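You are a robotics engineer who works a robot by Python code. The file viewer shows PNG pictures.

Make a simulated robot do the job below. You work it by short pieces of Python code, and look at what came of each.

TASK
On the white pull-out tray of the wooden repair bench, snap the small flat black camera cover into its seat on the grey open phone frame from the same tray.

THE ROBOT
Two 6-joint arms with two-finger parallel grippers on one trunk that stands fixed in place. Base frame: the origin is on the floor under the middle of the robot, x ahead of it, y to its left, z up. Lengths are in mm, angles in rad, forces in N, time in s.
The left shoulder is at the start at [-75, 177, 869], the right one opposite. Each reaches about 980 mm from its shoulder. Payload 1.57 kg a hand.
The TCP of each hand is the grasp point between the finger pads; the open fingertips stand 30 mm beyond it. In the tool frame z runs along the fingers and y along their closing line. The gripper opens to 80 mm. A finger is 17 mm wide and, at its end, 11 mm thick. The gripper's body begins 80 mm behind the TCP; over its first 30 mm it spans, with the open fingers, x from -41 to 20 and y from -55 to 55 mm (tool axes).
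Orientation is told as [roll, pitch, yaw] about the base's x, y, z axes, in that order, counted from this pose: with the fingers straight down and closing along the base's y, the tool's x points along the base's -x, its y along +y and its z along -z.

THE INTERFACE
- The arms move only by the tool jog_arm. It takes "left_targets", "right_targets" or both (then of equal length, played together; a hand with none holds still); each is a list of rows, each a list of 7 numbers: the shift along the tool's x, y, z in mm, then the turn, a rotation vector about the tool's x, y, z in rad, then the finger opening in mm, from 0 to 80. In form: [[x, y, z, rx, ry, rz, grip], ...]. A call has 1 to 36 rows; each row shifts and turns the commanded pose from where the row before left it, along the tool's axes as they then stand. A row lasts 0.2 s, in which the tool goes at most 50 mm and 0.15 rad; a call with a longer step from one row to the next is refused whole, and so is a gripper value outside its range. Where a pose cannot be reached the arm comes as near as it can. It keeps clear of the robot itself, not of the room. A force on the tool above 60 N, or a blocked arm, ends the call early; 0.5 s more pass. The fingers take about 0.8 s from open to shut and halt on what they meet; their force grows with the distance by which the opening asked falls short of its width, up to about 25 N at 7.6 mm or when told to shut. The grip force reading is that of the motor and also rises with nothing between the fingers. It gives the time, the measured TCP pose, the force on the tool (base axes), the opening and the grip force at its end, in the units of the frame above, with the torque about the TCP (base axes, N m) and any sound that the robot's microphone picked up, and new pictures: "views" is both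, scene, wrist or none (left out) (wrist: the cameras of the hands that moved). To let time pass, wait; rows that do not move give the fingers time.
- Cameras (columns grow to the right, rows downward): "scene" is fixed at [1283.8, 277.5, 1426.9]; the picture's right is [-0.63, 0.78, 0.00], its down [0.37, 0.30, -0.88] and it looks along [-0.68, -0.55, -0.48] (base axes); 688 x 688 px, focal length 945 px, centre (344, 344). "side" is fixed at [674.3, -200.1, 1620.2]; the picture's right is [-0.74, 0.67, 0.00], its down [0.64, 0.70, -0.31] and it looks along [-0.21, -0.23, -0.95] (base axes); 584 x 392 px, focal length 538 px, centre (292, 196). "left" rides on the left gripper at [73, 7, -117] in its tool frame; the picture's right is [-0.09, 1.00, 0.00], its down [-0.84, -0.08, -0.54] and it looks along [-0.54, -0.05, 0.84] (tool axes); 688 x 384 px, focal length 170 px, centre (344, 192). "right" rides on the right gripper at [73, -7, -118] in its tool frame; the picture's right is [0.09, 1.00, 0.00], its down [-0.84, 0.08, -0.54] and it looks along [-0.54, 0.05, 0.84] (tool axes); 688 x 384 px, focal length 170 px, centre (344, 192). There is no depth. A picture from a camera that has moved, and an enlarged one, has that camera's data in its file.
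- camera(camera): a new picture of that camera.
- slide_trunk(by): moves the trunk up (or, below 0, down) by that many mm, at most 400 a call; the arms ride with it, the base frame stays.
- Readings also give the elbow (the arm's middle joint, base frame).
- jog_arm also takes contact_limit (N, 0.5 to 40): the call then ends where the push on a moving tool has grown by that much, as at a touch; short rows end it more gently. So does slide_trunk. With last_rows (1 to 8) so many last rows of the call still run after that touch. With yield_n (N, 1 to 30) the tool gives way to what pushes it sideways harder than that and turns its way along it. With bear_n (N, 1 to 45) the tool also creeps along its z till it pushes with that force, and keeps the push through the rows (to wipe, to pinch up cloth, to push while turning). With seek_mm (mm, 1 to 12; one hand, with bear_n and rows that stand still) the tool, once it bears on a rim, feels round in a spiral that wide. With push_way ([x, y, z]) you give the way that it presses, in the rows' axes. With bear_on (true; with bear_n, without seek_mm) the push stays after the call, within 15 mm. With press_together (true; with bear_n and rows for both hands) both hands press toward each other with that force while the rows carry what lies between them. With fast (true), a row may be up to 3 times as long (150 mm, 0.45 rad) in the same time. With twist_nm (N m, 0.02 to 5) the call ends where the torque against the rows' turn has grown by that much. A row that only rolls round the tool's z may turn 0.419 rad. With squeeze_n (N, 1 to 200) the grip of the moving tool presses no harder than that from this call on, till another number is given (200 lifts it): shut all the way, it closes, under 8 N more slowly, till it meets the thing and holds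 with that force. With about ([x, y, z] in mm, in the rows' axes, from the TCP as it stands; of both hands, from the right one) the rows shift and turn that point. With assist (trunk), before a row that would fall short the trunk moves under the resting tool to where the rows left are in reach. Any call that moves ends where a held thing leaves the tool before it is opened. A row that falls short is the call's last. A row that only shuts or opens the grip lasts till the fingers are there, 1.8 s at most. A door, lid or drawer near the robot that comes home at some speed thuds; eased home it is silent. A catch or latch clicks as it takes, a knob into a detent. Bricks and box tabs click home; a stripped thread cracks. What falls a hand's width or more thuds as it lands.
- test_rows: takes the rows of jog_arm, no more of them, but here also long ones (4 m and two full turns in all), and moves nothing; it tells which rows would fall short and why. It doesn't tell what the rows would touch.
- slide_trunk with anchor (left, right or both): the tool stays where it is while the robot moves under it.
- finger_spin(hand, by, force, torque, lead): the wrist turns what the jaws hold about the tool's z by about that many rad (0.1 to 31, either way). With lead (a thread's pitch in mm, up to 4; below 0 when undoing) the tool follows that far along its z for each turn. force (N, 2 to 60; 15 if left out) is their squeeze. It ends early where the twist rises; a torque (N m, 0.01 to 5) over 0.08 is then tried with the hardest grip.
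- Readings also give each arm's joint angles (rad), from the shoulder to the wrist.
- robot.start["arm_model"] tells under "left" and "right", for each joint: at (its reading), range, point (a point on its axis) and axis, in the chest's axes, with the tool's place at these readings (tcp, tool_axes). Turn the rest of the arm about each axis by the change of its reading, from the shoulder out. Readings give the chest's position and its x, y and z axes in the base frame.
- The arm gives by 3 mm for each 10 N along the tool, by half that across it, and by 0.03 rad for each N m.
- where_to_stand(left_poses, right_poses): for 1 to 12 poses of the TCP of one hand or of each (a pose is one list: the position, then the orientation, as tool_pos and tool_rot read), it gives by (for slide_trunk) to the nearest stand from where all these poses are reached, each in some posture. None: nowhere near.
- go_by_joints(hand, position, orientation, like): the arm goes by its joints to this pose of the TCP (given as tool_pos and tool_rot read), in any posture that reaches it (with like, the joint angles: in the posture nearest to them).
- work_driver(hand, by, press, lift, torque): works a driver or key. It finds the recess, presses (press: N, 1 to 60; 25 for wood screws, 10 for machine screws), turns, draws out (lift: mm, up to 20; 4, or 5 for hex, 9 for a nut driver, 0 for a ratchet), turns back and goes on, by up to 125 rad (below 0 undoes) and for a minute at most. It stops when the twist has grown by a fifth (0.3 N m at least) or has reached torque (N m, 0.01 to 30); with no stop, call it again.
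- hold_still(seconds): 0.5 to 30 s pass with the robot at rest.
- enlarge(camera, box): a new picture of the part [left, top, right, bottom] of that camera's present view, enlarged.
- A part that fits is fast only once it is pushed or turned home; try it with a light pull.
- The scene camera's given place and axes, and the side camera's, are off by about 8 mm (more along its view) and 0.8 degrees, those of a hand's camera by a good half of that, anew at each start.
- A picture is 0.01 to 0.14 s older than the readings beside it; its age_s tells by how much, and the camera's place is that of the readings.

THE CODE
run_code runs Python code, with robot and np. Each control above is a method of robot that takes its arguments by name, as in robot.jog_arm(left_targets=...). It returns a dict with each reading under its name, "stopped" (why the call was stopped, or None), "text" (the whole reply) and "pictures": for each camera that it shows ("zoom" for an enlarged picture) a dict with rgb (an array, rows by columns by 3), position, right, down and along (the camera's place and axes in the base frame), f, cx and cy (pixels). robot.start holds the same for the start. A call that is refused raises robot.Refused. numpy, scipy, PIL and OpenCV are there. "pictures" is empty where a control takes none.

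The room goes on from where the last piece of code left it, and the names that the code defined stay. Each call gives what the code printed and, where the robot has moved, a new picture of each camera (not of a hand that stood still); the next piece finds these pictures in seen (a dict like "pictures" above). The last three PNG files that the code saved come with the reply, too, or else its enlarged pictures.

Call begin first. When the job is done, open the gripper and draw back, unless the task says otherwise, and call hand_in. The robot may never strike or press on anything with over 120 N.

Request:
begin()

```text
The code runs in /workdir/runs/start0.
time_s: 0.0
left_tool_pos: [469.5, -56.6, 955.4]
left_tool_rot: [0.0, 0.0, 0.001]
left_wrist_force: [0.1, 0.8, -0.2]
left_wrist_torque: [0.03, 0.01, -0.01]
left_gripper_width: 79.9
left_grip_force: 0.1
left_joint angles: [-0.457, 0.365, 0.0, 1.292, -0.089, 1.393, 0.466]
left_elbow: [96.6, 122.9, 1161.6]
right_tool_pos: [374.9, -403.1, 950.0]
right_tool_rot: [0.001, -0.001, 0.0]
right_wrist_force: [-0.3, -0.2, -0.8]
right_wrist_torque: [0.02, -0.02, -0.04]
right_gripper_width: 79.9
right_grip_force: 0.1
right_joint angles: [0.536, 0.084, 0.0, 1.436, 0.103, 1.4, -0.545]
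right_elbow: [16.0, -187.4, 1202.0]
trunk travel left (down, up): [-150.0, 178.0]
chest position: [-105.3, -0.0, 874.4]
chest axes: [[0.9802, 0.0002, -0.198], [-0.0002, 1.0, 0.0], [0.198, 0.0, 0.9802]]
at 0 s; pictures: scene, right, left, side
```

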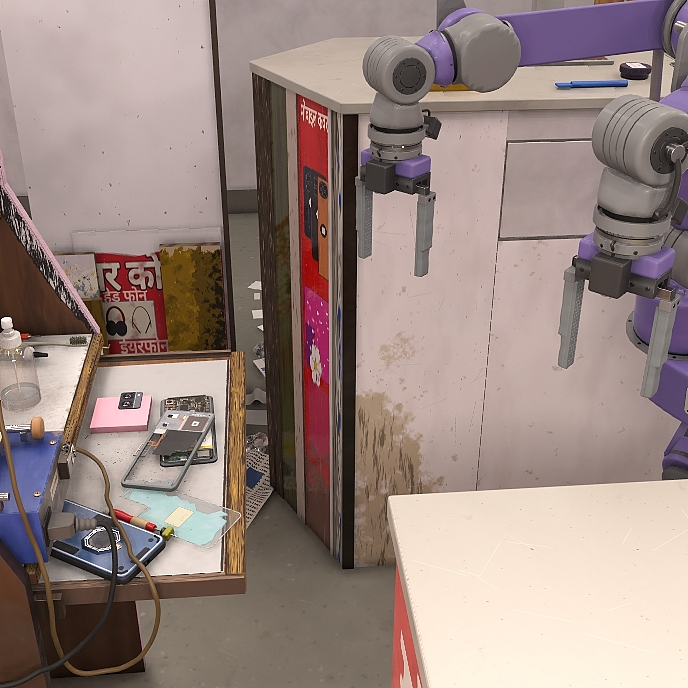

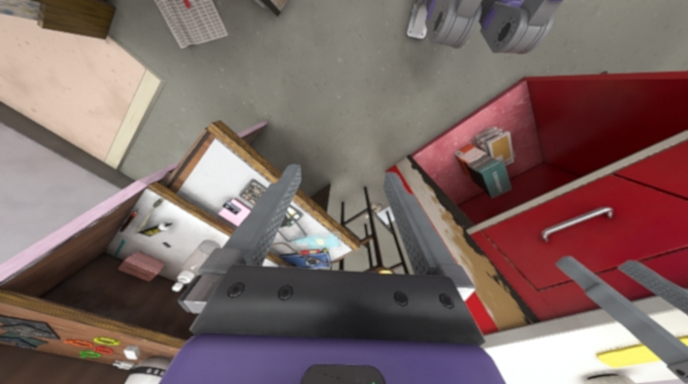

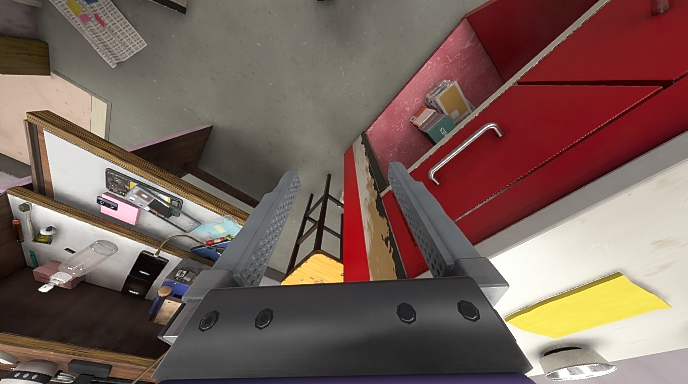

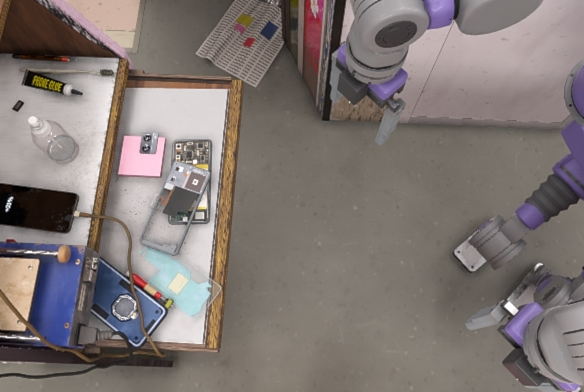

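```python
from PIL import Image
import json
def save(p,name):
    Image.fromarray(np.asarray(p['rgb']).astype(np.uint8)).save(name)
def info(p):
    return {k:(np.round(v,4).tolist() if k!='rgb' else np.asarray(v).shape) for k,v in p.items() if not isinstance(v,str)}
r=robot.enlarge(camera='scene',box=[80,370,230,520]); z1=r['pictures']['zoom']; print(r['text']); print(info(z1))
r=robot.enlarge(camera='side',box=[105,120,235,260]); z2=r['pictures']['zoom']; print(info(z2))
print(robot.start['arm_model'])
print(robot.start.keys())
for k,p in robot.start['pictures'].items(): print(k,info(p))
```

```text
4.59 times; it has an f, cx and cy of its own
{'position': [1283.8, 277.5, 1426.9], 'right': [-0.6315, 0.7754, 0.0], 'down': [0.3722, 0.3031, -0.8773], 'along': [-0.6802, -0.554, -0.48], 'f': 4335.0, 'cx': 1210.9, 'cy': -119.3, 'age_s': 0.071, 'rgb': (688, 688, 3)}
{'position': [674.3, -200.1, 1620.2], 'right': [-0.7401, 0.6725, 0.0], 'down': [0.6393, 0.7036, -0.3103], 'along': [-0.2087, -0.2297, -0.9506], 'f': 1507.8, 'cx': 633.6, 'cy': 212.8, 'age_s': 0.101, 'rgb': (392, 584, 3)}
{'left': {'at': [-0.4578, 0.36477, 0.0, 1.29207, -0.08919, 1.39207, 0.466], 'range': [[-2.25147, 2.25147], [-0.90757, 1.46608], [0.0, 0.0], [0.48869, 2.9147], [-2.86234, 2.86234], [-2.00713, 2.00713], [-3.00197, 3.00197]], 'point': [[30.0, 176.6, -161.9], [30.0, 176.6, 0.0], [63.0, 160.3, 96.2], [139.9, 122.4, 320.6], [413.1, -12.1, 407.8], [502.8, -56.3, 407.8], [515.7, -56.3, 344.1]], 'axis': [[0.0, 0.0, 1.0], [0.0, 0.0, 0.0], [0.0, 0.0, 0.0], [0.0, 0.0, 0.0], [-0.8971, 0.4419, 0.0], [0.4401, 0.8935, 0.0891], [-0.1983, -0.0001, 0.9802]], 'slides': [False, False, False, False, False, False, False], 'tcp': [546.4, -56.3, 192.1], 'tool_axes': [[-0.9802, -0.0002, -0.1983], [-0.0002, 1.0, 0.0], [0.1983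, 0.0001, -0.9802]]}, 'right': {'at': [0.53494, 0.08343, 0.0, 1.43606, 0.10263, 1.39958, -0.54402], 'range': [[-2.25147, 2.25147], [-0.90757, 1.46608], [0.0, 0.0], [0.48869, 2.9147], [-2.86234, 2.86234], [-2.00713, 2.00713], [-3.00197, 3.00197]], 'point': [[30.0, -176.6, -161.9], [30.0, -176.6, 0.0], [37.4, -180.9, 102.6], [54.6, -191.1, 342.0], [324.7, -351.2, 384.5], [410.7, -402.2, 384.5], [423.6, -402.2, 320.8]], 'axis': [[0.0, 0.0, -1.0], [0.0, 0.0, 0.0], [0.0, 0.0, 0.0], [0.0, 0.0, 0.0], [0.8603, -0.5098, 0.0], [0.5071, 0.8558, 0.1025], [0.198, 0.0, -0.9802]], 'slides': [False, False, False, False, False, False, False], 'tcp': [454.3, -402.1, 168.9], 'tool_axes': [[-0.9802, -0.0002, -0.198], [-0.0002, 1.0, 0.0], [0.198, 0.0, -0.9802]]}}
dict_keys(['stopped', 'text', 'time_s', 'left_tool_pos', 'left_tool_rot', 'left_wrist_force', 'left_wrist_torque', 'left_gripper_width', 'left_grip_force', 'left_joint angles', 'left_elbow', 'right_tool_pos', 'right_tool_rot', 'right_wrist_force', 'right_wrist_torque', 'right_gripper_width', 'right_grip_force', 'right_joint angles', 'right_elbow', 'trunk travel left (down, up)', 'chest position', 'chest axes', 'pictures', 'arm_model'])
scene {'position': [1283.8, 277.5, 1426.9], 'right': [-0.6315, 0.7754, 0.0], 'down': [0.3722, 0.3031, -0.8773], 'along': [-0.6802, -0.554, -0.48], 'f': 945.1, 'cx': 344.0, 'cy': 344.0, 'age_s': 0.071, 'rgb': (688, 688, 3)}
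right {'position': [300.5, -408.9, 1068.5], 'right': [-0.0937, 0.9956, 0.0006], 'down': [0.8373, 0.0784, 0.5411], 'along': [0.5387, 0.0512, -0.841], 'f': 169.8, 'cx': 344.0, 'cy': 192.0, 'age_s': 0.105, 'rgb': (384, 688, 3)}
left {'position': [396.7, -49.8, 1072.5], 'right': [0.0919, 0.9958, 0.001], 'down': [0.8374, -0.0778, 0.5411], 'along': [0.5388, -0.0489, -0.841], 'f': 169.8, 'cx': 344.0, 'cy': 192.0, 'age_s': 0.079, 'rgb': (384, 688, 3)}
side {'position': [674.3, -200.1, 1620.2], 'right': [-0.7401, 0.6725, 0.0], 'down': [0.6393, 0.7036, -0.3103], 'along': [-0.2087, -0.2297, -0.9506], 'f': 538.5, 'cx': 292.0, 'cy': 196.0, 'age_s': 0.101, 'rgb': (392, 584, 3)}
at 0 s; pictures: 002_zoom.png, 003_zoom.png
```

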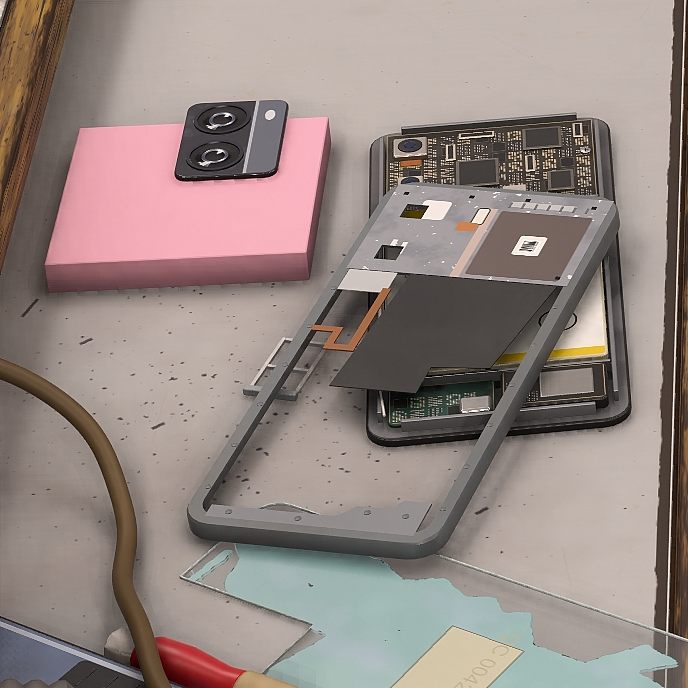

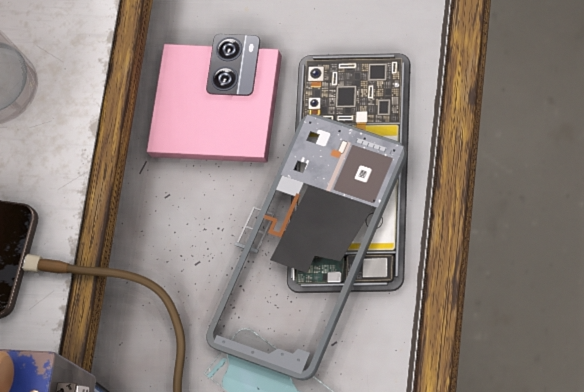

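```python
r=robot.enlarge(camera='scene',box=[100,372,215,487]); z1=r['pictures']['zoom']; print(r['text']); print(info(z1))
r=robot.enlarge(camera='side',box=[120,126,218,192]); z2=r['pictures']['zoom']; print(r['text']);print(info(z2))
r=robot.enlarge(camera='side',box=[135,155,233,221]); z3=r['pictures']['zoom']; print(r['text']);print(info(z3))
```

```text
5.98 times; it has an f, cx and cy of its own
{'position': [1283.8, 277.5, 1426.9], 'right': [-0.6315, 0.7754, 0.0], 'down': [0.3722, 0.3031, -0.8773], 'along': [-0.6802, -0.554, -0.48], 'f': 5654.4, 'cx': 1459.8, 'cy': -167.5, 'age_s': 0.071, 'rgb': (688, 688, 3)}
5.94 times; it has an f, cx and cy of its own
{'position': [674.3, -200.1, 1620.2], 'right': [-0.7401, 0.6725, 0.0], 'down': [0.6393, 0.7036, -0.3103], 'along': [-0.2087, -0.2297, -0.9506], 'f': 3198.4, 'cx': 1022.5, 'cy': 415.8, 'age_s': 0.101, 'rgb': (392, 584, 3)}
5.94 times; it has an f, cx and cy of its own
{'position': [674.3, -200.1, 1620.2], 'right': [-0.7401, 0.6725, 0.0], 'down': [0.6393, 0.7036, -0.3103], 'along': [-0.2087, -0.2297, -0.9506], 'f': 3198.4, 'cx': 933.5, 'cy': 243.5, 'age_s': 0.101, 'rgb': (392, 584, 3)}
at 0 s; pictures: 004_zoom.png, 005_zoom.png, 006_zoom.png
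```

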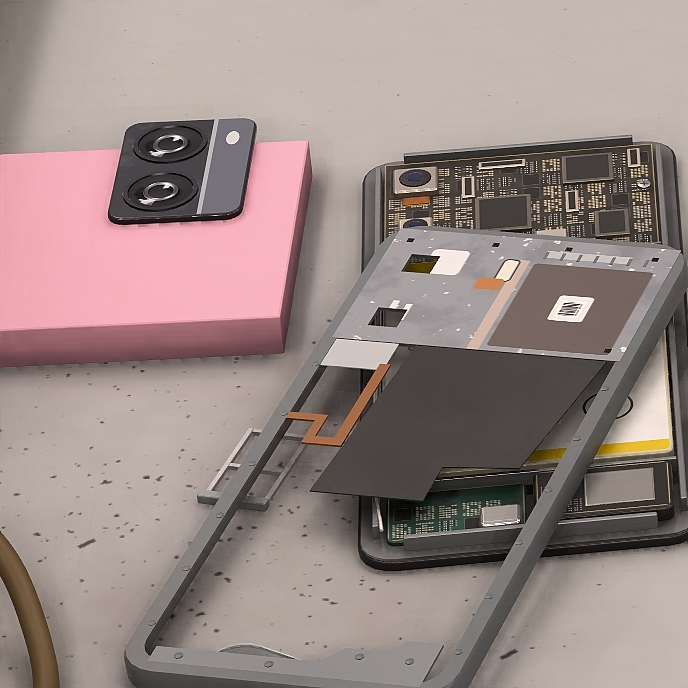

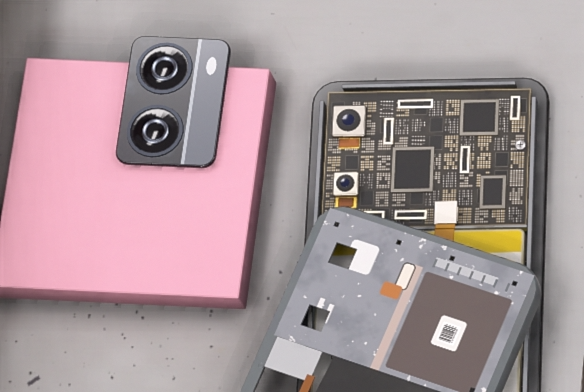

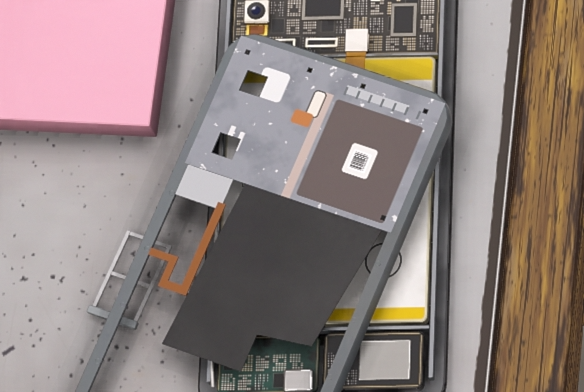

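```python
def ray(p,uv):
    d=np.array(p['along'])+np.array(p['right'])*(uv[0]-p['cx'])/p['f']+np.array(p['down'])*(uv[1]-p['cy'])/p['f']
    return np.array(p['position'],float), d/np.linalg.norm(d)
def tri(*obs):
    A=np.zeros((3,3));b=np.zeros(3);R=[]
    for p,uv in obs:
        o,d=ray(p,uv);M=np.eye(3)-np.outer(d,d);A+=M;b+=M@o;R.append((o,M))
    X=np.linalg.solve(A,b)
    return X,[round(float(np.linalg.norm(M@(X-o))),2) for o,M in R]
def onz(p,uv,z):
    o,d=ray(p,uv);return o+d*(z-o[2])/d[2]
def proj(p,X):
    v=np.array(X)-np.array(p['position']);w=v@np.array(p['along'])
    return np.array([p['cx']+p['f']*(v@np.array(p['right']))/w,p['cy']+p['f']*(v@np.array(p['down']))/w])
np.set_printoptions(precision=2,suppress=True,linewidth=150)
pts={'lens1':((169,142),(164,68)),'lens2':((158,191),(156,130)),'flash':((233,137),(211,66)),
'padTR':((308,141),(272,69)),'padBR':((281,317),(240,298)),'padBRbot':((283,352),(246,308)),
'hole1':((420,264),(343,256)),'hole2':((387,317),(317,318)),'qr':((571,309),(449,333)),'dot1':((410,240),(336,225)),'dot2':((496,244),(398,242)),'dot3':((657,262),(515,284)),
'phonecam1':((415,178),(348,120))}
P0={}
for k,(a,b) in pts.items():
    X,e=tri((z1,a),(z2,b));P0[k]=X;print(k,X,e)
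print(np.linalg.norm(P0['lens1']-P0['lens2']),np.linalg.norm(P0['hole1']-P0['hole2']))
S1,S2,S3=z1,z2,z3
```

```text
lens1 [ 596.06 -676.18  722.5 ] [0.55, 0.55]
lens2 [ 610.54 -662.28  721.41] [0.23, 0.23]
flash [ 584.8  -666.99  722.14] [0.82, 0.82]
padTR [ 571.48 -655.58  718.98] [0.42, 0.42]
padBR [ 624.83 -602.99  718.59] [0.54, 0.54]
padBRbot [ 624.97 -603.57  708.92] [0.5, 0.5]
hole1 [ 593.75 -591.14  722.03] [0.71, 0.71]
hole2 [ 611.91 -581.53  720.9 ] [0.45, 0.45]
qr [ 585.59 -550.17  722.74] [0.96, 0.96]
dot1 [ 589.04 -600.    722.6 ] [0.87, 0.87]
dot2 [ 578.62 -582.66  723.4 ] [1.07, 1.07]
dot3 [ 561.1  -548.34  723.76] [1.27, 1.27]
phonecam1 [ 564.15 -627.28  716.42] [0.98, 0.98]
20.103190246835382 20.575492267867105
at 0 s; pictures: none, as the robot has not moved
```

```python
sc=robot.start['pictures']['scene'];sd=robot.start['pictures']['side']
for k,(a,b) in {'benchcorner':((102,335),(128,60)),'bottletop':((7,320),(33,121)),'traycornerfar':((244,352),(242,80)),'traycornernear':((245,577),(219,351)),'knob':((38,427),(64,254))}.items():
    print(k,*tri((sc,a),(sd,b)))
ra=robot.enlarge(camera='scene',box=[110,400,225,515])['pictures']['zoom']
rb=robot.enlarge(camera='side',box=[125,195,223,261])['pictures']['zoom']
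for yaw in (0.765,0.487,-0.806):
    print(yaw,robot.where_to_stand(right_poses=[[603,-669,750,0,0,yaw],[603,-586,750,0,0,yaw],[603,-669,850,0,0,yaw]])['text'])
```

```text
benchcorner [ 529.12 -814.41  745.1 ] [0.1, 0.1]
bottletop [ 722.21 -735.95  873.47] [0.01, 0.01]
traycornerfar [ 387.39 -655.48  710.32] [1.72, 1.72]
traycornernear [ 741.11 -304.58  703.58] [0.21, 0.21]
knob [ 812.77 -550.22  834.64] [0.07, 0.07]
0.765 by: None
0.487 by: None
-0.806 by: None
at 0 s; pictures: scene, side, 007_zoom.png, 008_zoom.png
```

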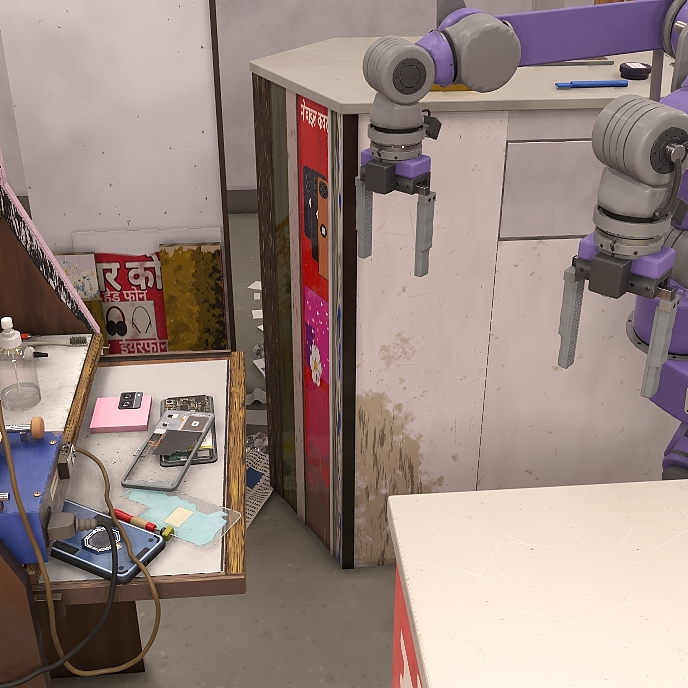

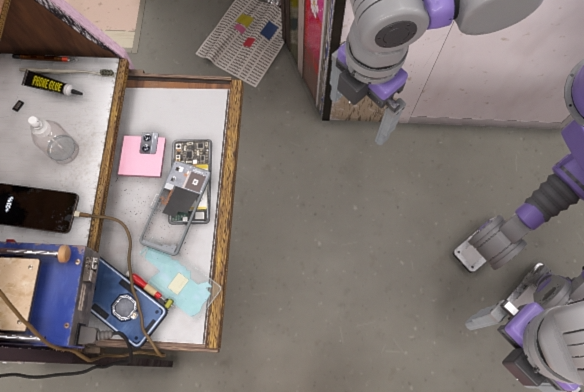

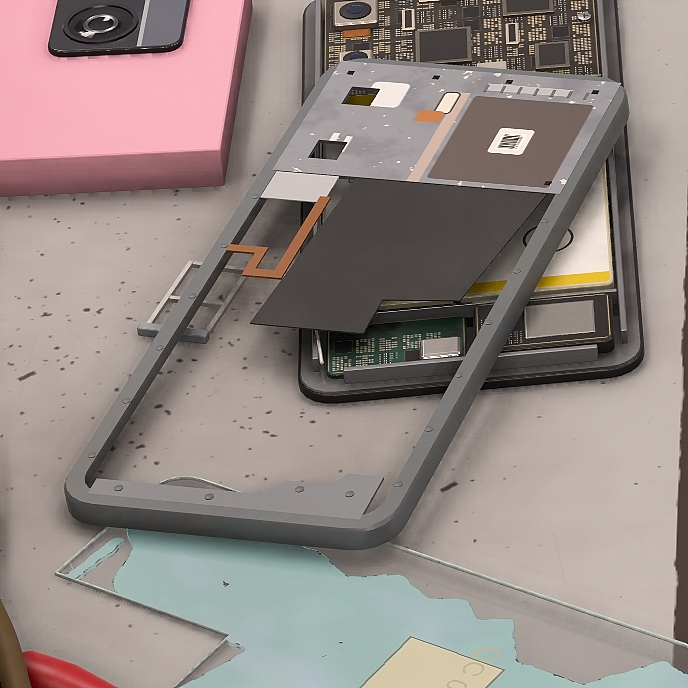

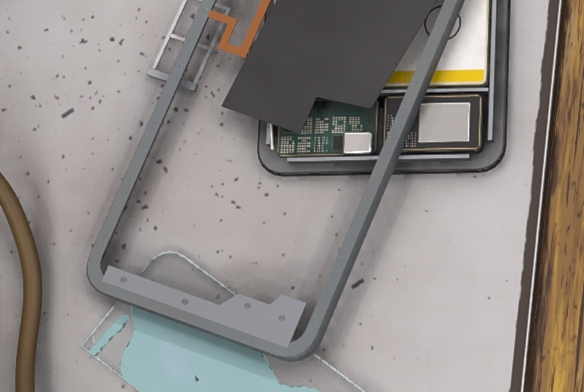

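```python
for k,(a,b) in {'s1':((118,488),(123,279)),'s2':((209,497),(185,302)),'s3':((299,489),(247,306)),'s4':((349,494),(282,318)),'flexcorner':((250,323),(222,105))}.items():
    print(k,*tri((ra,a),(rb,b)))
for pos in ([603,-669,750],[603,-586,750],[603,-669,800],[603,-669,850],[560,-600,800]):
  for yaw in (0.765,-0.806):
    print(pos,yaw,robot.where_to_stand(right_poses=[pos+[0,0,yaw]])['text'])
```

```text
s1 [ 717.83 -526.64  714.47] [0.28, 0.28]
s2 [ 708.63 -508.81  715.28] [0.36, 0.36]
s3 [ 696.01 -495.4   716.36] [0.46, 0.46]
s4 [ 690.77 -485.82  716.56] [0.4, 0.4]
flexcorner [ 664.1  -547.63  717.25] [0.46, 0.46]
[603, -669, 750] 0.765 by: None
[603, -669, 750] -0.806 by: None
[603, -586, 750] 0.765 by: None
[603, -586, 750] -0.806 by: None
[603, -669, 800] 0.765 by: None
[603, -669, 800] -0.806 by: None
[603, -669, 850] 0.765 by: None
[603, -669, 850] -0.806 by: None
[560, -600, 800] 0.765 by: None
[560, -600, 800] -0.806 by: None
at 0 s; pictures: scene, side
```

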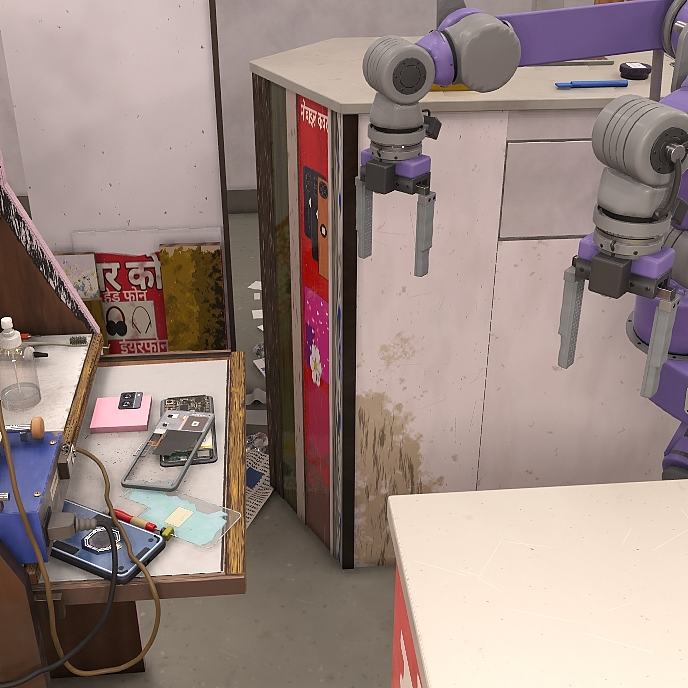

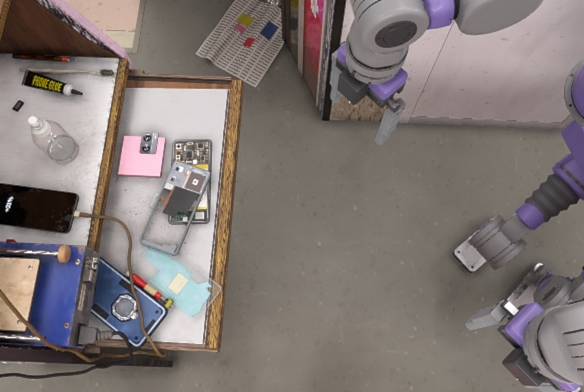

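```python
from scipy.spatial.transform import Rotation as Rot
R0=np.diag([-1.,1,-1])
def rpy2R(rpy): return Rot.from_euler('xyz',rpy).as_matrix()@R0
def R2rpy(R): return Rot.from_matrix(R@R0).as_euler('xyz')
def leanR(yaw,lean,az):
    # fingers tilt from straight down toward azimuth az
    ax=np.array([np.sin(az),-np.cos(az),0])
    return Rot.from_rotvec(ax*lean).as_matrix()@rpy2R([0,0,yaw])
print(leanR(0,0.3,0)[:,2])
print(robot.where_to_stand(right_poses=[[374.9,-403.1,950,0,0,0]])['text'])
for pos in ([603,-669,750],[603,-586,750]):
  for lean in (0.1,0.2,0.3,0.4,0.5,0.7):
    R=leanR(-0.806,lean,-0.806)
    p=np.array(pos)-[0,0,30]-30*R[:,2]
    print(pos,lean,robot.where_to_stand(right_poses=[list(p)+list(R2rpy(R))])['text'])
d=R0.T@(np.array([603,-669,750])-[374.9,-403.1,950])
print(robot.test_rows(right_targets=[list(d)+[0,0,0,80]])['text'])
d=R0.T@(np.array([603,-586,750])-[374.9,-403.1,950])
print(robot.test_rows(right_targets=[list(d)+[0,0,0,80]])['text'])
```

```text
[ 0.3   0.   -0.96]
by: 0.0
[603, -669, 750] 0.1 by: None
[603, -669, 750] 0.2 by: None
[603, -669, 750] 0.3 by: None
[603, -669, 750] 0.4 by: None
[603, -669, 750] 0.5 by: 100.0
[603, -669, 750] 0.7 by: 100.0
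[603, -586, 750] 0.1 by: None
[603, -586, 750] 0.2 by: None
[603, -586, 750] 0.3 by: 100.0
[603, -586, 750] 0.4 by: 100.0
[603, -586, 750] 0.5 by: 100.0
[603, -586, 750] 0.7 by: 100.0
right hand would fall short: row 1 (row 1: the arm is stretched; short by 122.0 mm and 0.0 rad; no clear posture reaches the last pose from here; with assist the robot looks for a place from which the rows are in reach)
right hand would fall short: row 1 (row 1: the arm is stretched; short by 62.0 mm and 0.0 rad; no clear posture reaches the last pose from here; it does with the tool turned by [0.0, -0.524, 0.0] rad about the base axes; with assist the robot looks for a place from which the rows are in reach)
at 0 s; pictures: scene, side
```

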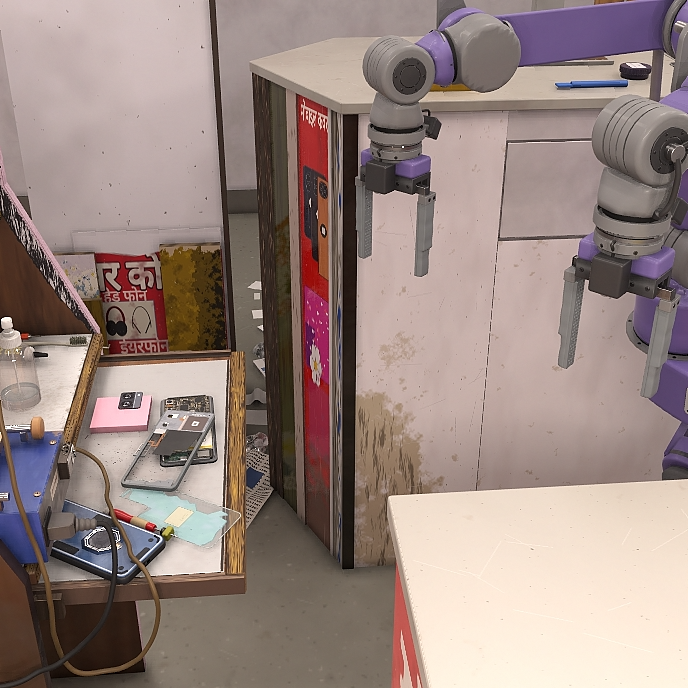

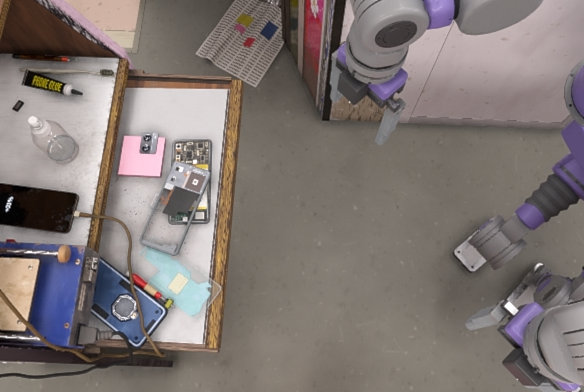

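```python
r=robot.slide_trunk(by=100); print(r['text'])
for pos in ([603,-669,750],[603,-586,750]):
  for lean in (0.3,0.35,0.4,0.45,0.5,0.55,0.6):
    R=leanR(-0.806,lean,-0.806)
    p=np.array(pos)-[0,0,30]-30*R[:,2]
    print(pos,lean,robot.where_to_stand(right_poses=[list(p)+list(R2rpy(R))])['text'])
```

```text
time_s: 1.8
left_tool_pos: [467.5, -55.5, 1055.9]
left_tool_rot: [0.0, 0.0, 0.001]
left_wrist_force: [0.0, -0.6, 0.3]
left_wrist_torque: [-0.03, -0.03, -0.01]
left_gripper_width: 79.9
left_grip_force: 0.1
left_joint angles: [-0.454, 0.36, 0.0, 1.349, -0.072, 1.426, 0.461]
left_elbow: [94.2, 124.3, 1265.3]
right_tool_pos: [373.7, -401.1, 1049.9]
right_tool_rot: [0.001, -0.001, 0.0]
right_wrist_force: [-0.5, -1.0, 0.5]
right_wrist_torque: [0.02, 0.02, -0.01]
right_gripper_width: 79.9
right_grip_force: 0.0
right_joint angles: [0.531, 0.086, 0.0, 1.48, 0.082, 1.433, -0.538]
right_elbow: [15.5, -190.1, 1297.2]
trunk travel left (down, up): [-250.0, 78.0]
chest position: [-93.0, -0.5, 969.8]
chest axes: [[0.9872, 0.0, -0.1594], [0.0, 1.0, 0.0001], [0.1594, -0.0001, 0.9872]]
[603, -669, 750] 0.3 by: None
[603, -669, 750] 0.35 by: None
[603, -669, 750] 0.4 by: None
[603, -669, 750] 0.45 by: None
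[603, -669, 750] 0.5 by: 0.0
[603, -669, 750] 0.55 by: 0.0
[603, -669, 750] 0.6 by: 0.0
[603, -586, 750] 0.3 by: 0.0
[603, -586, 750] 0.35 by: 0.0
[603, -586, 750] 0.4 by: 0.0
[603, -586, 750] 0.45 by: 0.0
[603, -586, 750] 0.5 by: 0.0
[603, -586, 750] 0.55 by: 0.0
[603, -586, 750] 0.6 by: 0.0
at 2 s; pictures: scene, right, left, side
```

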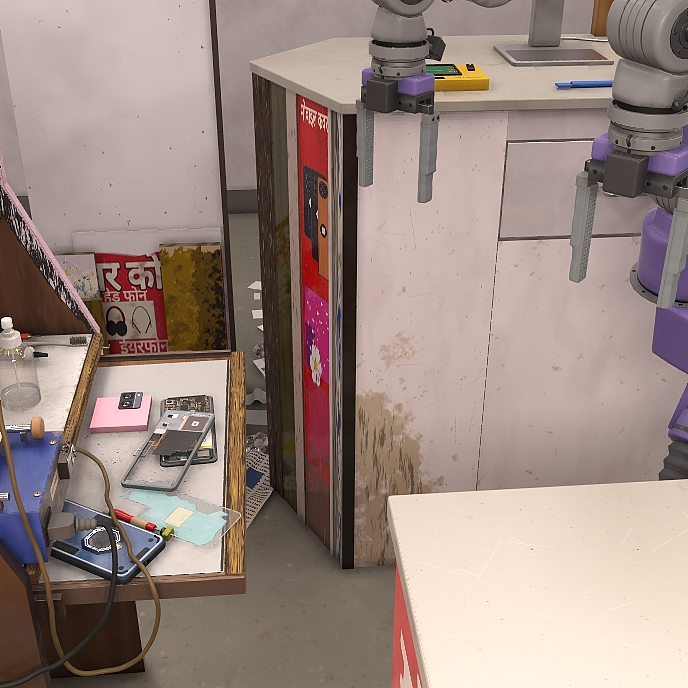

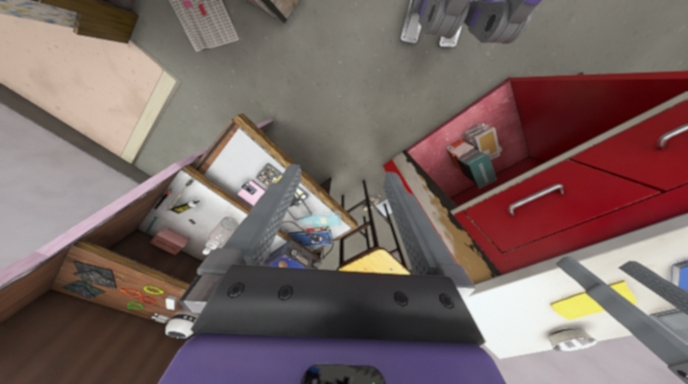

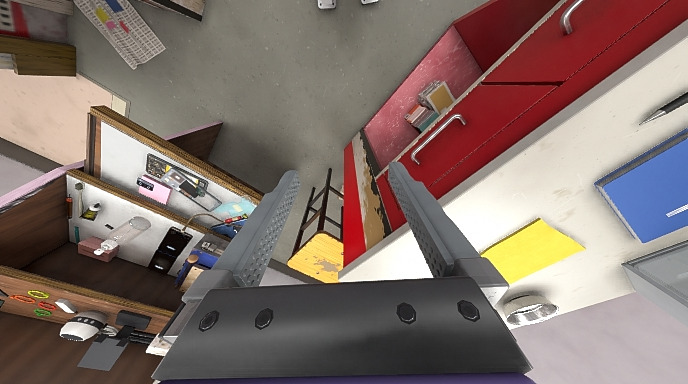

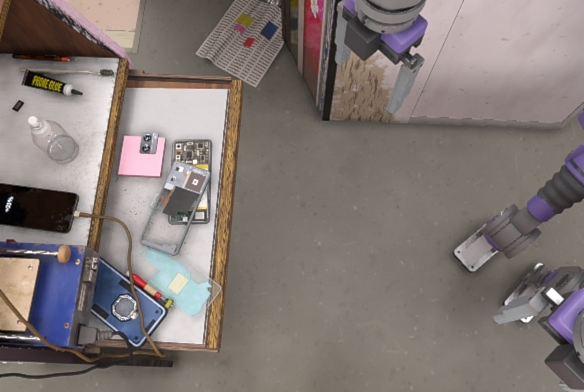

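```python
last=r
def pose(r=None):
    r=r or last
    return np.array(r['right_tool_pos'],float), rpy2R(r['right_tool_rot'])
def plan(p0,Ra,p1,Rb,grip,step=30,astep=0.1,n=None):
    rv=Rot.from_matrix(Ra.T@Rb).as_rotvec()
    if n is None: n=max(1,int(np.ceil(max(np.linalg.norm(p1-p0)/step,np.linalg.norm(rv)/astep))))
    rows=[];R=Ra.copy()
    for i in range(n):
        rows.append([float(v) for v in list(R.T@((p1-p0)/n))+list(rv/n)+[grip]])
        R=R@Rot.from_rotvec(rv/n).as_matrix()
    return rows
def brief(r):
    p,R=pose(r)
    print('t',r['time_s'],'tcp',p,'tip',p+30*R[:,2],'rpy',np.round(r['right_tool_rot'],3).tolist(),'F',r['right_wrist_force'],'T',r['right_wrist_torque'],'w',r['right_gripper_width'],'gf',r['right_grip_force'],'q',r['right_joint angles'],'stopped',r['stopped'])
    extra=[l for l in r['text'].split('\n') if not l.startswith(('left_','right_','time_s','trunk travel','chest'))]
    if extra: print('  >>',extra)
def goto(p1,Rb,grip,step=30,astep=0.1,test=False,**kw):
    global last
    p0,Ra=pose()
    rows=plan(p0,Ra,np.array(p1,float),Rb,grip,step,astep)
    if test:
        print(robot.test_rows(right_targets=rows[:36])['text']);return
    while rows:
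        last=robot.jog_arm(right_targets=rows[:36],**kw);rows=rows[36:]
        if last['stopped']:break
    brief(last);return last
def tipgoto(t,R,grip,**kw): return goto(np.array(t,float)-30*R[:,2],R,grip,**kw)
Rv=leanR(-0.806,0.55,-0.806)
tipgoto([590,-620,800],Rv,80,test=True)
Rf=leanR(-0.806+np.pi,0.55,-0.806)
print(robot.where_to_stand(right_poses=[list(np.array([603,-669,720])-30*Rf[:,2])+list(R2rpy(Rf))])['text'])
```

```text
every row is in reach
by: 0.0
at 2 s; pictures: scene, side
```

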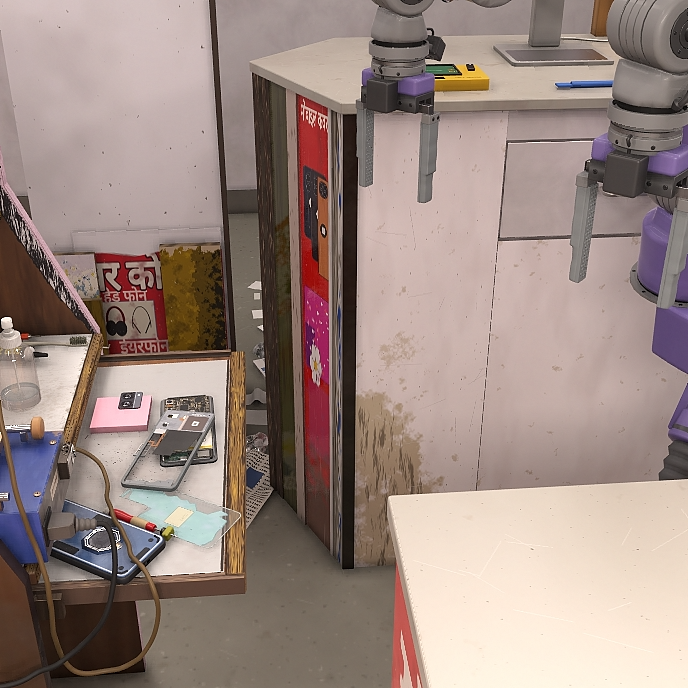

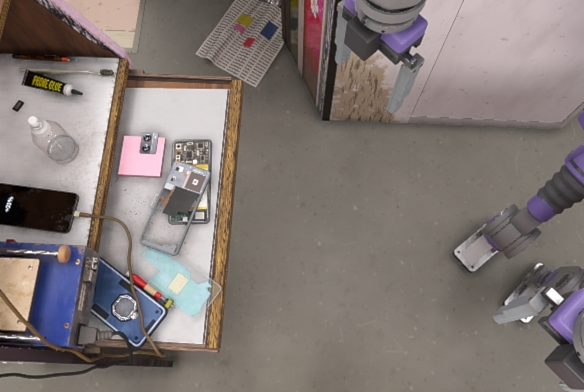

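```python
tipgoto([590,-620,800],Rv,80)
print(last['trunk travel left (down, up)'],last['chest position'],last['right_elbow'])
```

```text
t 4.9 tcp [ 579.8 -609.8  826.7] tip [ 590.67 -621.03  801.09] rpy [0.0, -0.548, -0.802] F [-0.5, 0.4, 0.0] T [-0.02, 0.01, -0.04] w 79.9 gf 0.1 q [0.571, 0.812, 0.0, 1.885, -0.059, 0.904, 0.286] stopped None
  >> ["right joints allow a turn about the tool's z of: [2.618, -3.316]"]
[-250.0, 78.0] [-92.2, 0.4, 970.7] [180.2, -312.4, 1163.7]
at 5 s; pictures: scene, right, side
```

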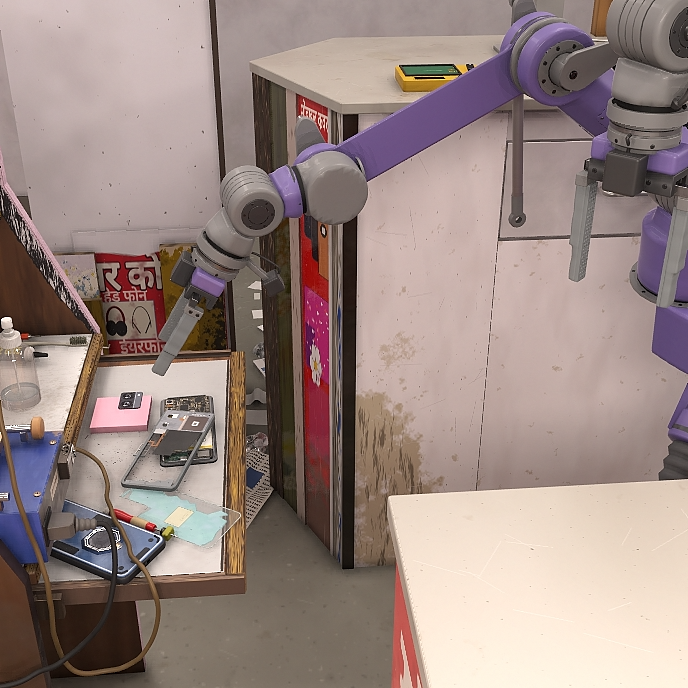

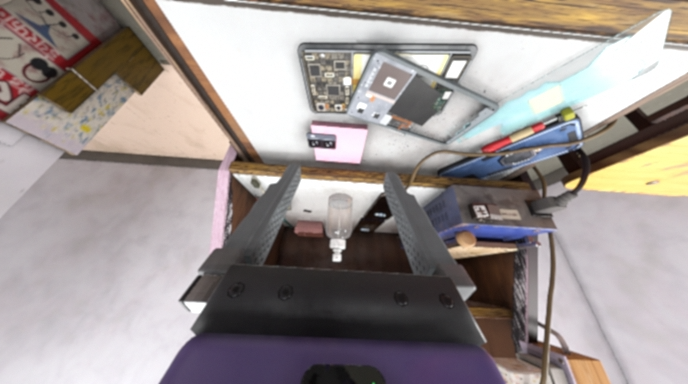

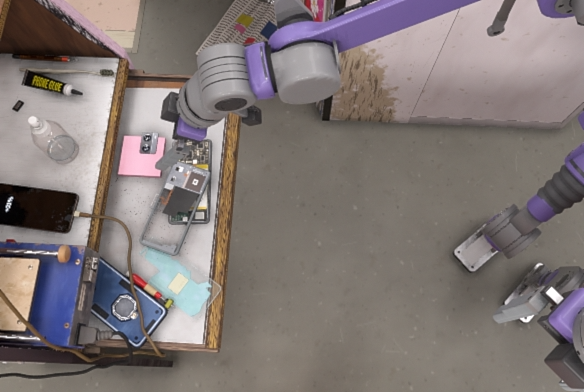

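```python
V={}
def zoom(cam,box,name=None):
    p=robot.enlarge(camera=cam,box=[int(round(b)) for b in box])['pictures']['zoom']
    p=dict(p);p['pose']=pose();p['w']=last['right_gripper_width']
    if name: V[name]=p
    return p
def zoomat(cam,X,name=None,half=57):
    b=robot.camera(camera=cam)['pictures'][cam]
    u,v=proj(b,X);H,W=np.asarray(b['rgb']).shape[:2]
    hv=half*H/W
    u=np.clip(u,half,W-half);v=np.clip(v,hv,H-hv)
    return zoom(cam,[u-half,v-hv,u+half,v+hv],name)
zoom('right',[295,95,410,159],'h1a')
zoom('right',[335,50,450,114],'h1b')
zoom('scene',[120,285,235,400],'s_f1')
```

```text
at 5 s; pictures: 061_zoom.png, 062_zoom.png, 063_zoom.png
```

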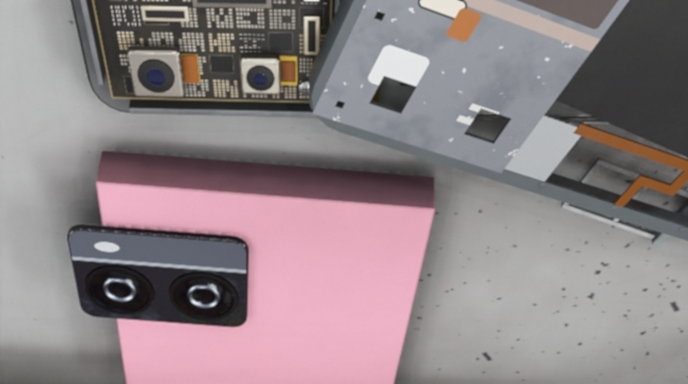

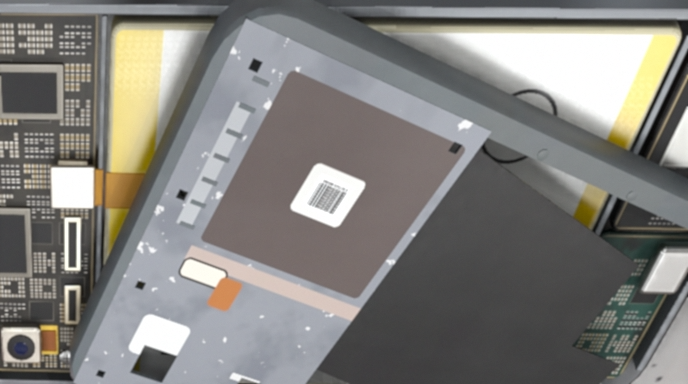

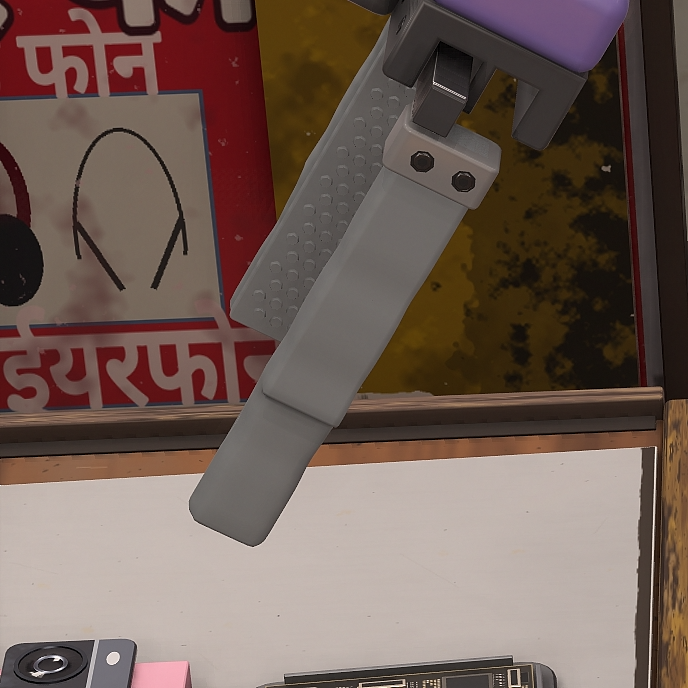

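```python
Rl=leanR(-0.806,0.85,-0.806)
tipgoto([600,-655,775],Rl,80,test=True)
tipgoto([600,-655,775],Rl,80)
zoomat('right',[603,-669,721],'h2a')
zoomat('right',[595,-575,721],'h2b')
```

```text
every row is in reach
t 6.0 tcp [ 585.2 -639.6  795.2] tip [ 600.83 -655.9   775.45] rpy [-0.001, -0.852, -0.805] F [0.4, 0.0, 0.5] T [-0.02, -0.03, 0.0] w 79.9 gf 0.1 q [0.574, 0.86, 0.0, 2.112, -0.209, 0.618, 0.394] stopped None
  >> ["right joints allow a turn about the tool's z of: [2.618, -3.316]"]
at 6 s; pictures: scene, right, side, 067_zoom.png, 069_zoom.png
```

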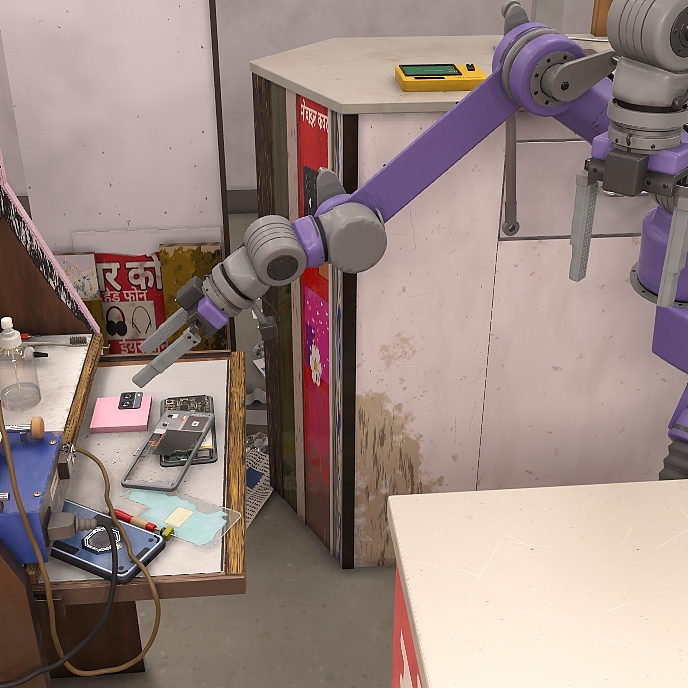

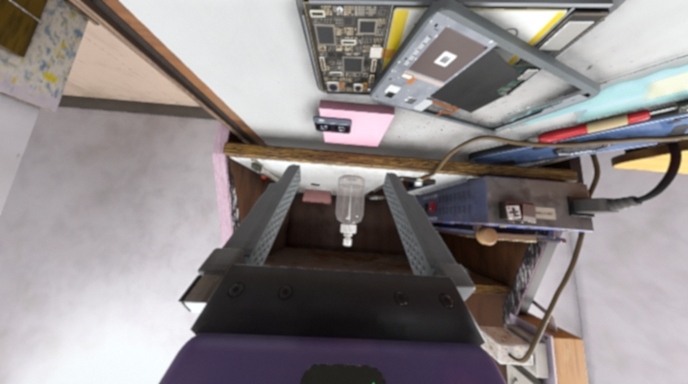

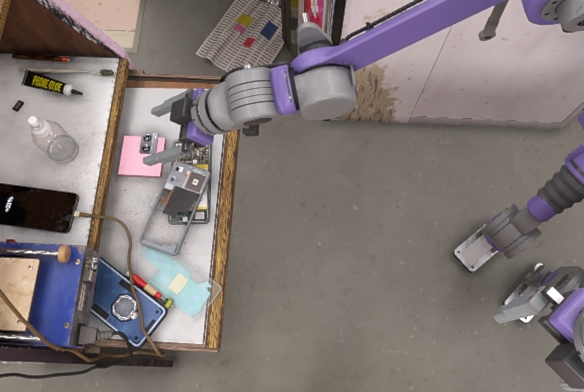

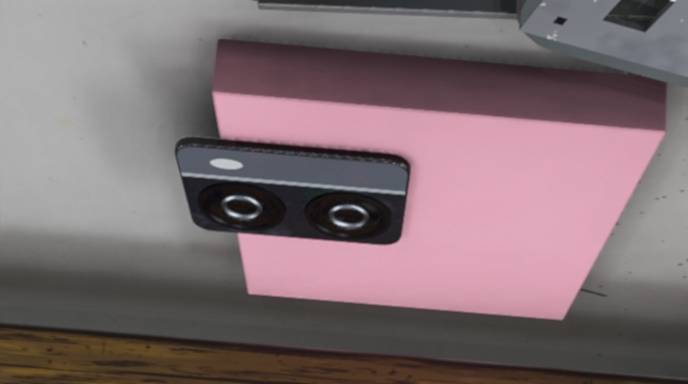

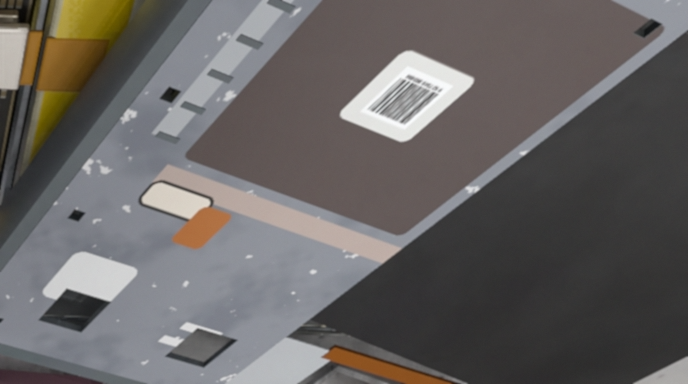

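```python
zoom('right',[350,65,465,129],'h2c')
tipgoto([560,-590,860],leanR(-0.95,0.55,-0.95),80)
rows=[[0,0,0,0,0,-np.pi/16,80]]*16
print(robot.test_rows(right_targets=rows)['text'])
```

```text
t 7.3 tcp [ 550.7 -576.5  886.3] tip [ 559.76 -589.23  860.69] rpy [0.003, -0.548, -0.958] F [0.1, -0.4, 0.3] T [-0.01, -0.03, 0.0] w 79.9 gf 0.1 q [0.531, 0.621, 0.0, 1.84, -0.183, 0.941, 0.524] stopped None
  >> ["right joints allow a turn about the tool's z of: [2.443, -3.491]"]
every row is in reach
at 7 s; pictures: scene, right, side, 071_zoom.png
```

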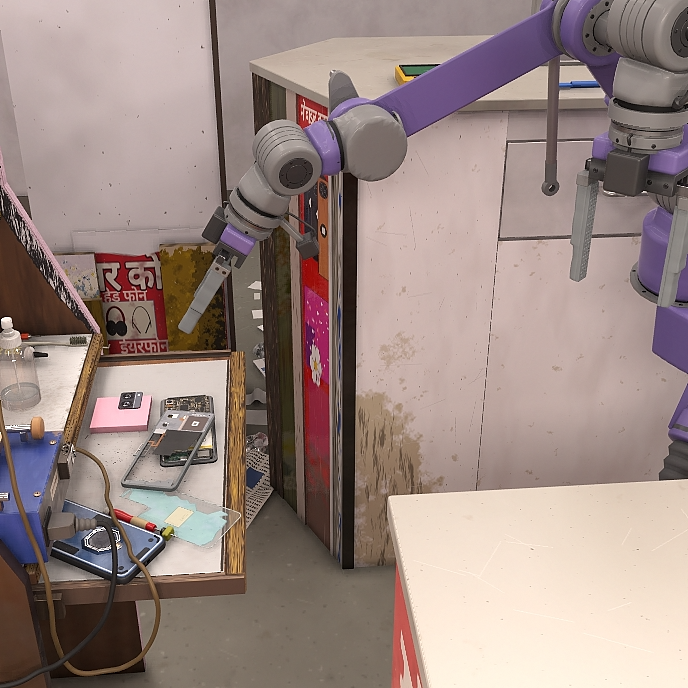

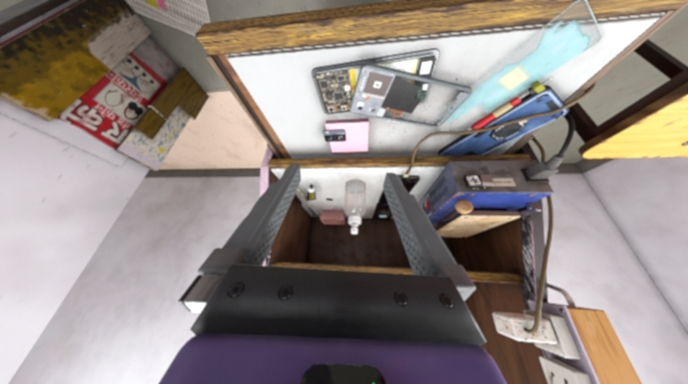

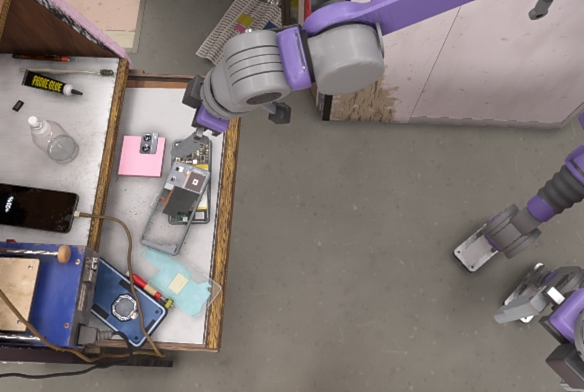

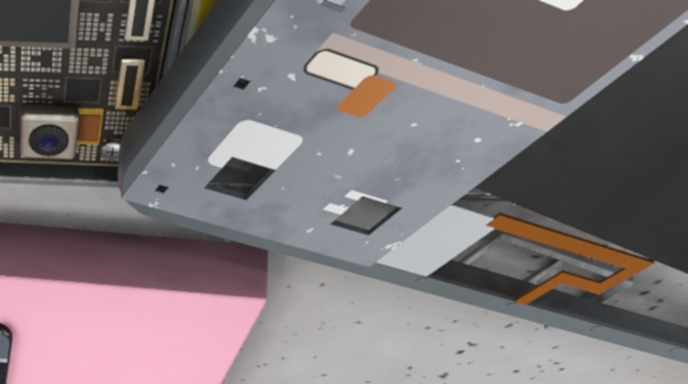

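```python
last=robot.jog_arm(right_targets=rows);brief(last)
Rs=leanR(-1.084+np.pi,0.55,-1.084)
tipgoto([603,-586,765],Rs,60,test=True)
tipgoto([603,-586,765],Rs,60)
zoomat('right',[597,-578,721],'h3a')
zoomat('right',[603,-669,721],'h3b')
```

```text
t 11.0 tcp [ 550.6 -576.8  884.3] tip [ 559.76 -589.5   858.71] rpy [-0.003, 0.549, 2.19] F [-0.1, 0.0, 0.4] T [0.01, 0.0, 0.03] w 79.9 gf 0.1 q [0.531, 0.623, 0.0, 1.845, -0.182, 0.937, -2.625] stopped None
  >> ["right joints allow a turn about the tool's z of: [5.585, -0.349]"]
every row is in reach
t 12.3 tcp [ 596.5 -571.8  791.5] tip [ 603.81 -585.7   765.94] rpy [0.001, 0.551, 2.057] F [0.3, 0.4, 1.3] T [-0.02, 0.0, -0.03] w 59.8 gf 0.1 q [0.459, 0.883, 0.0, 1.916, -0.3, 0.995, -2.386] stopped None
  >> ["right joints allow a turn about the tool's z of: [5.236, -0.524]"]
at 12 s; pictures: scene, right, side, 079_zoom.png, 081_zoom.png
```

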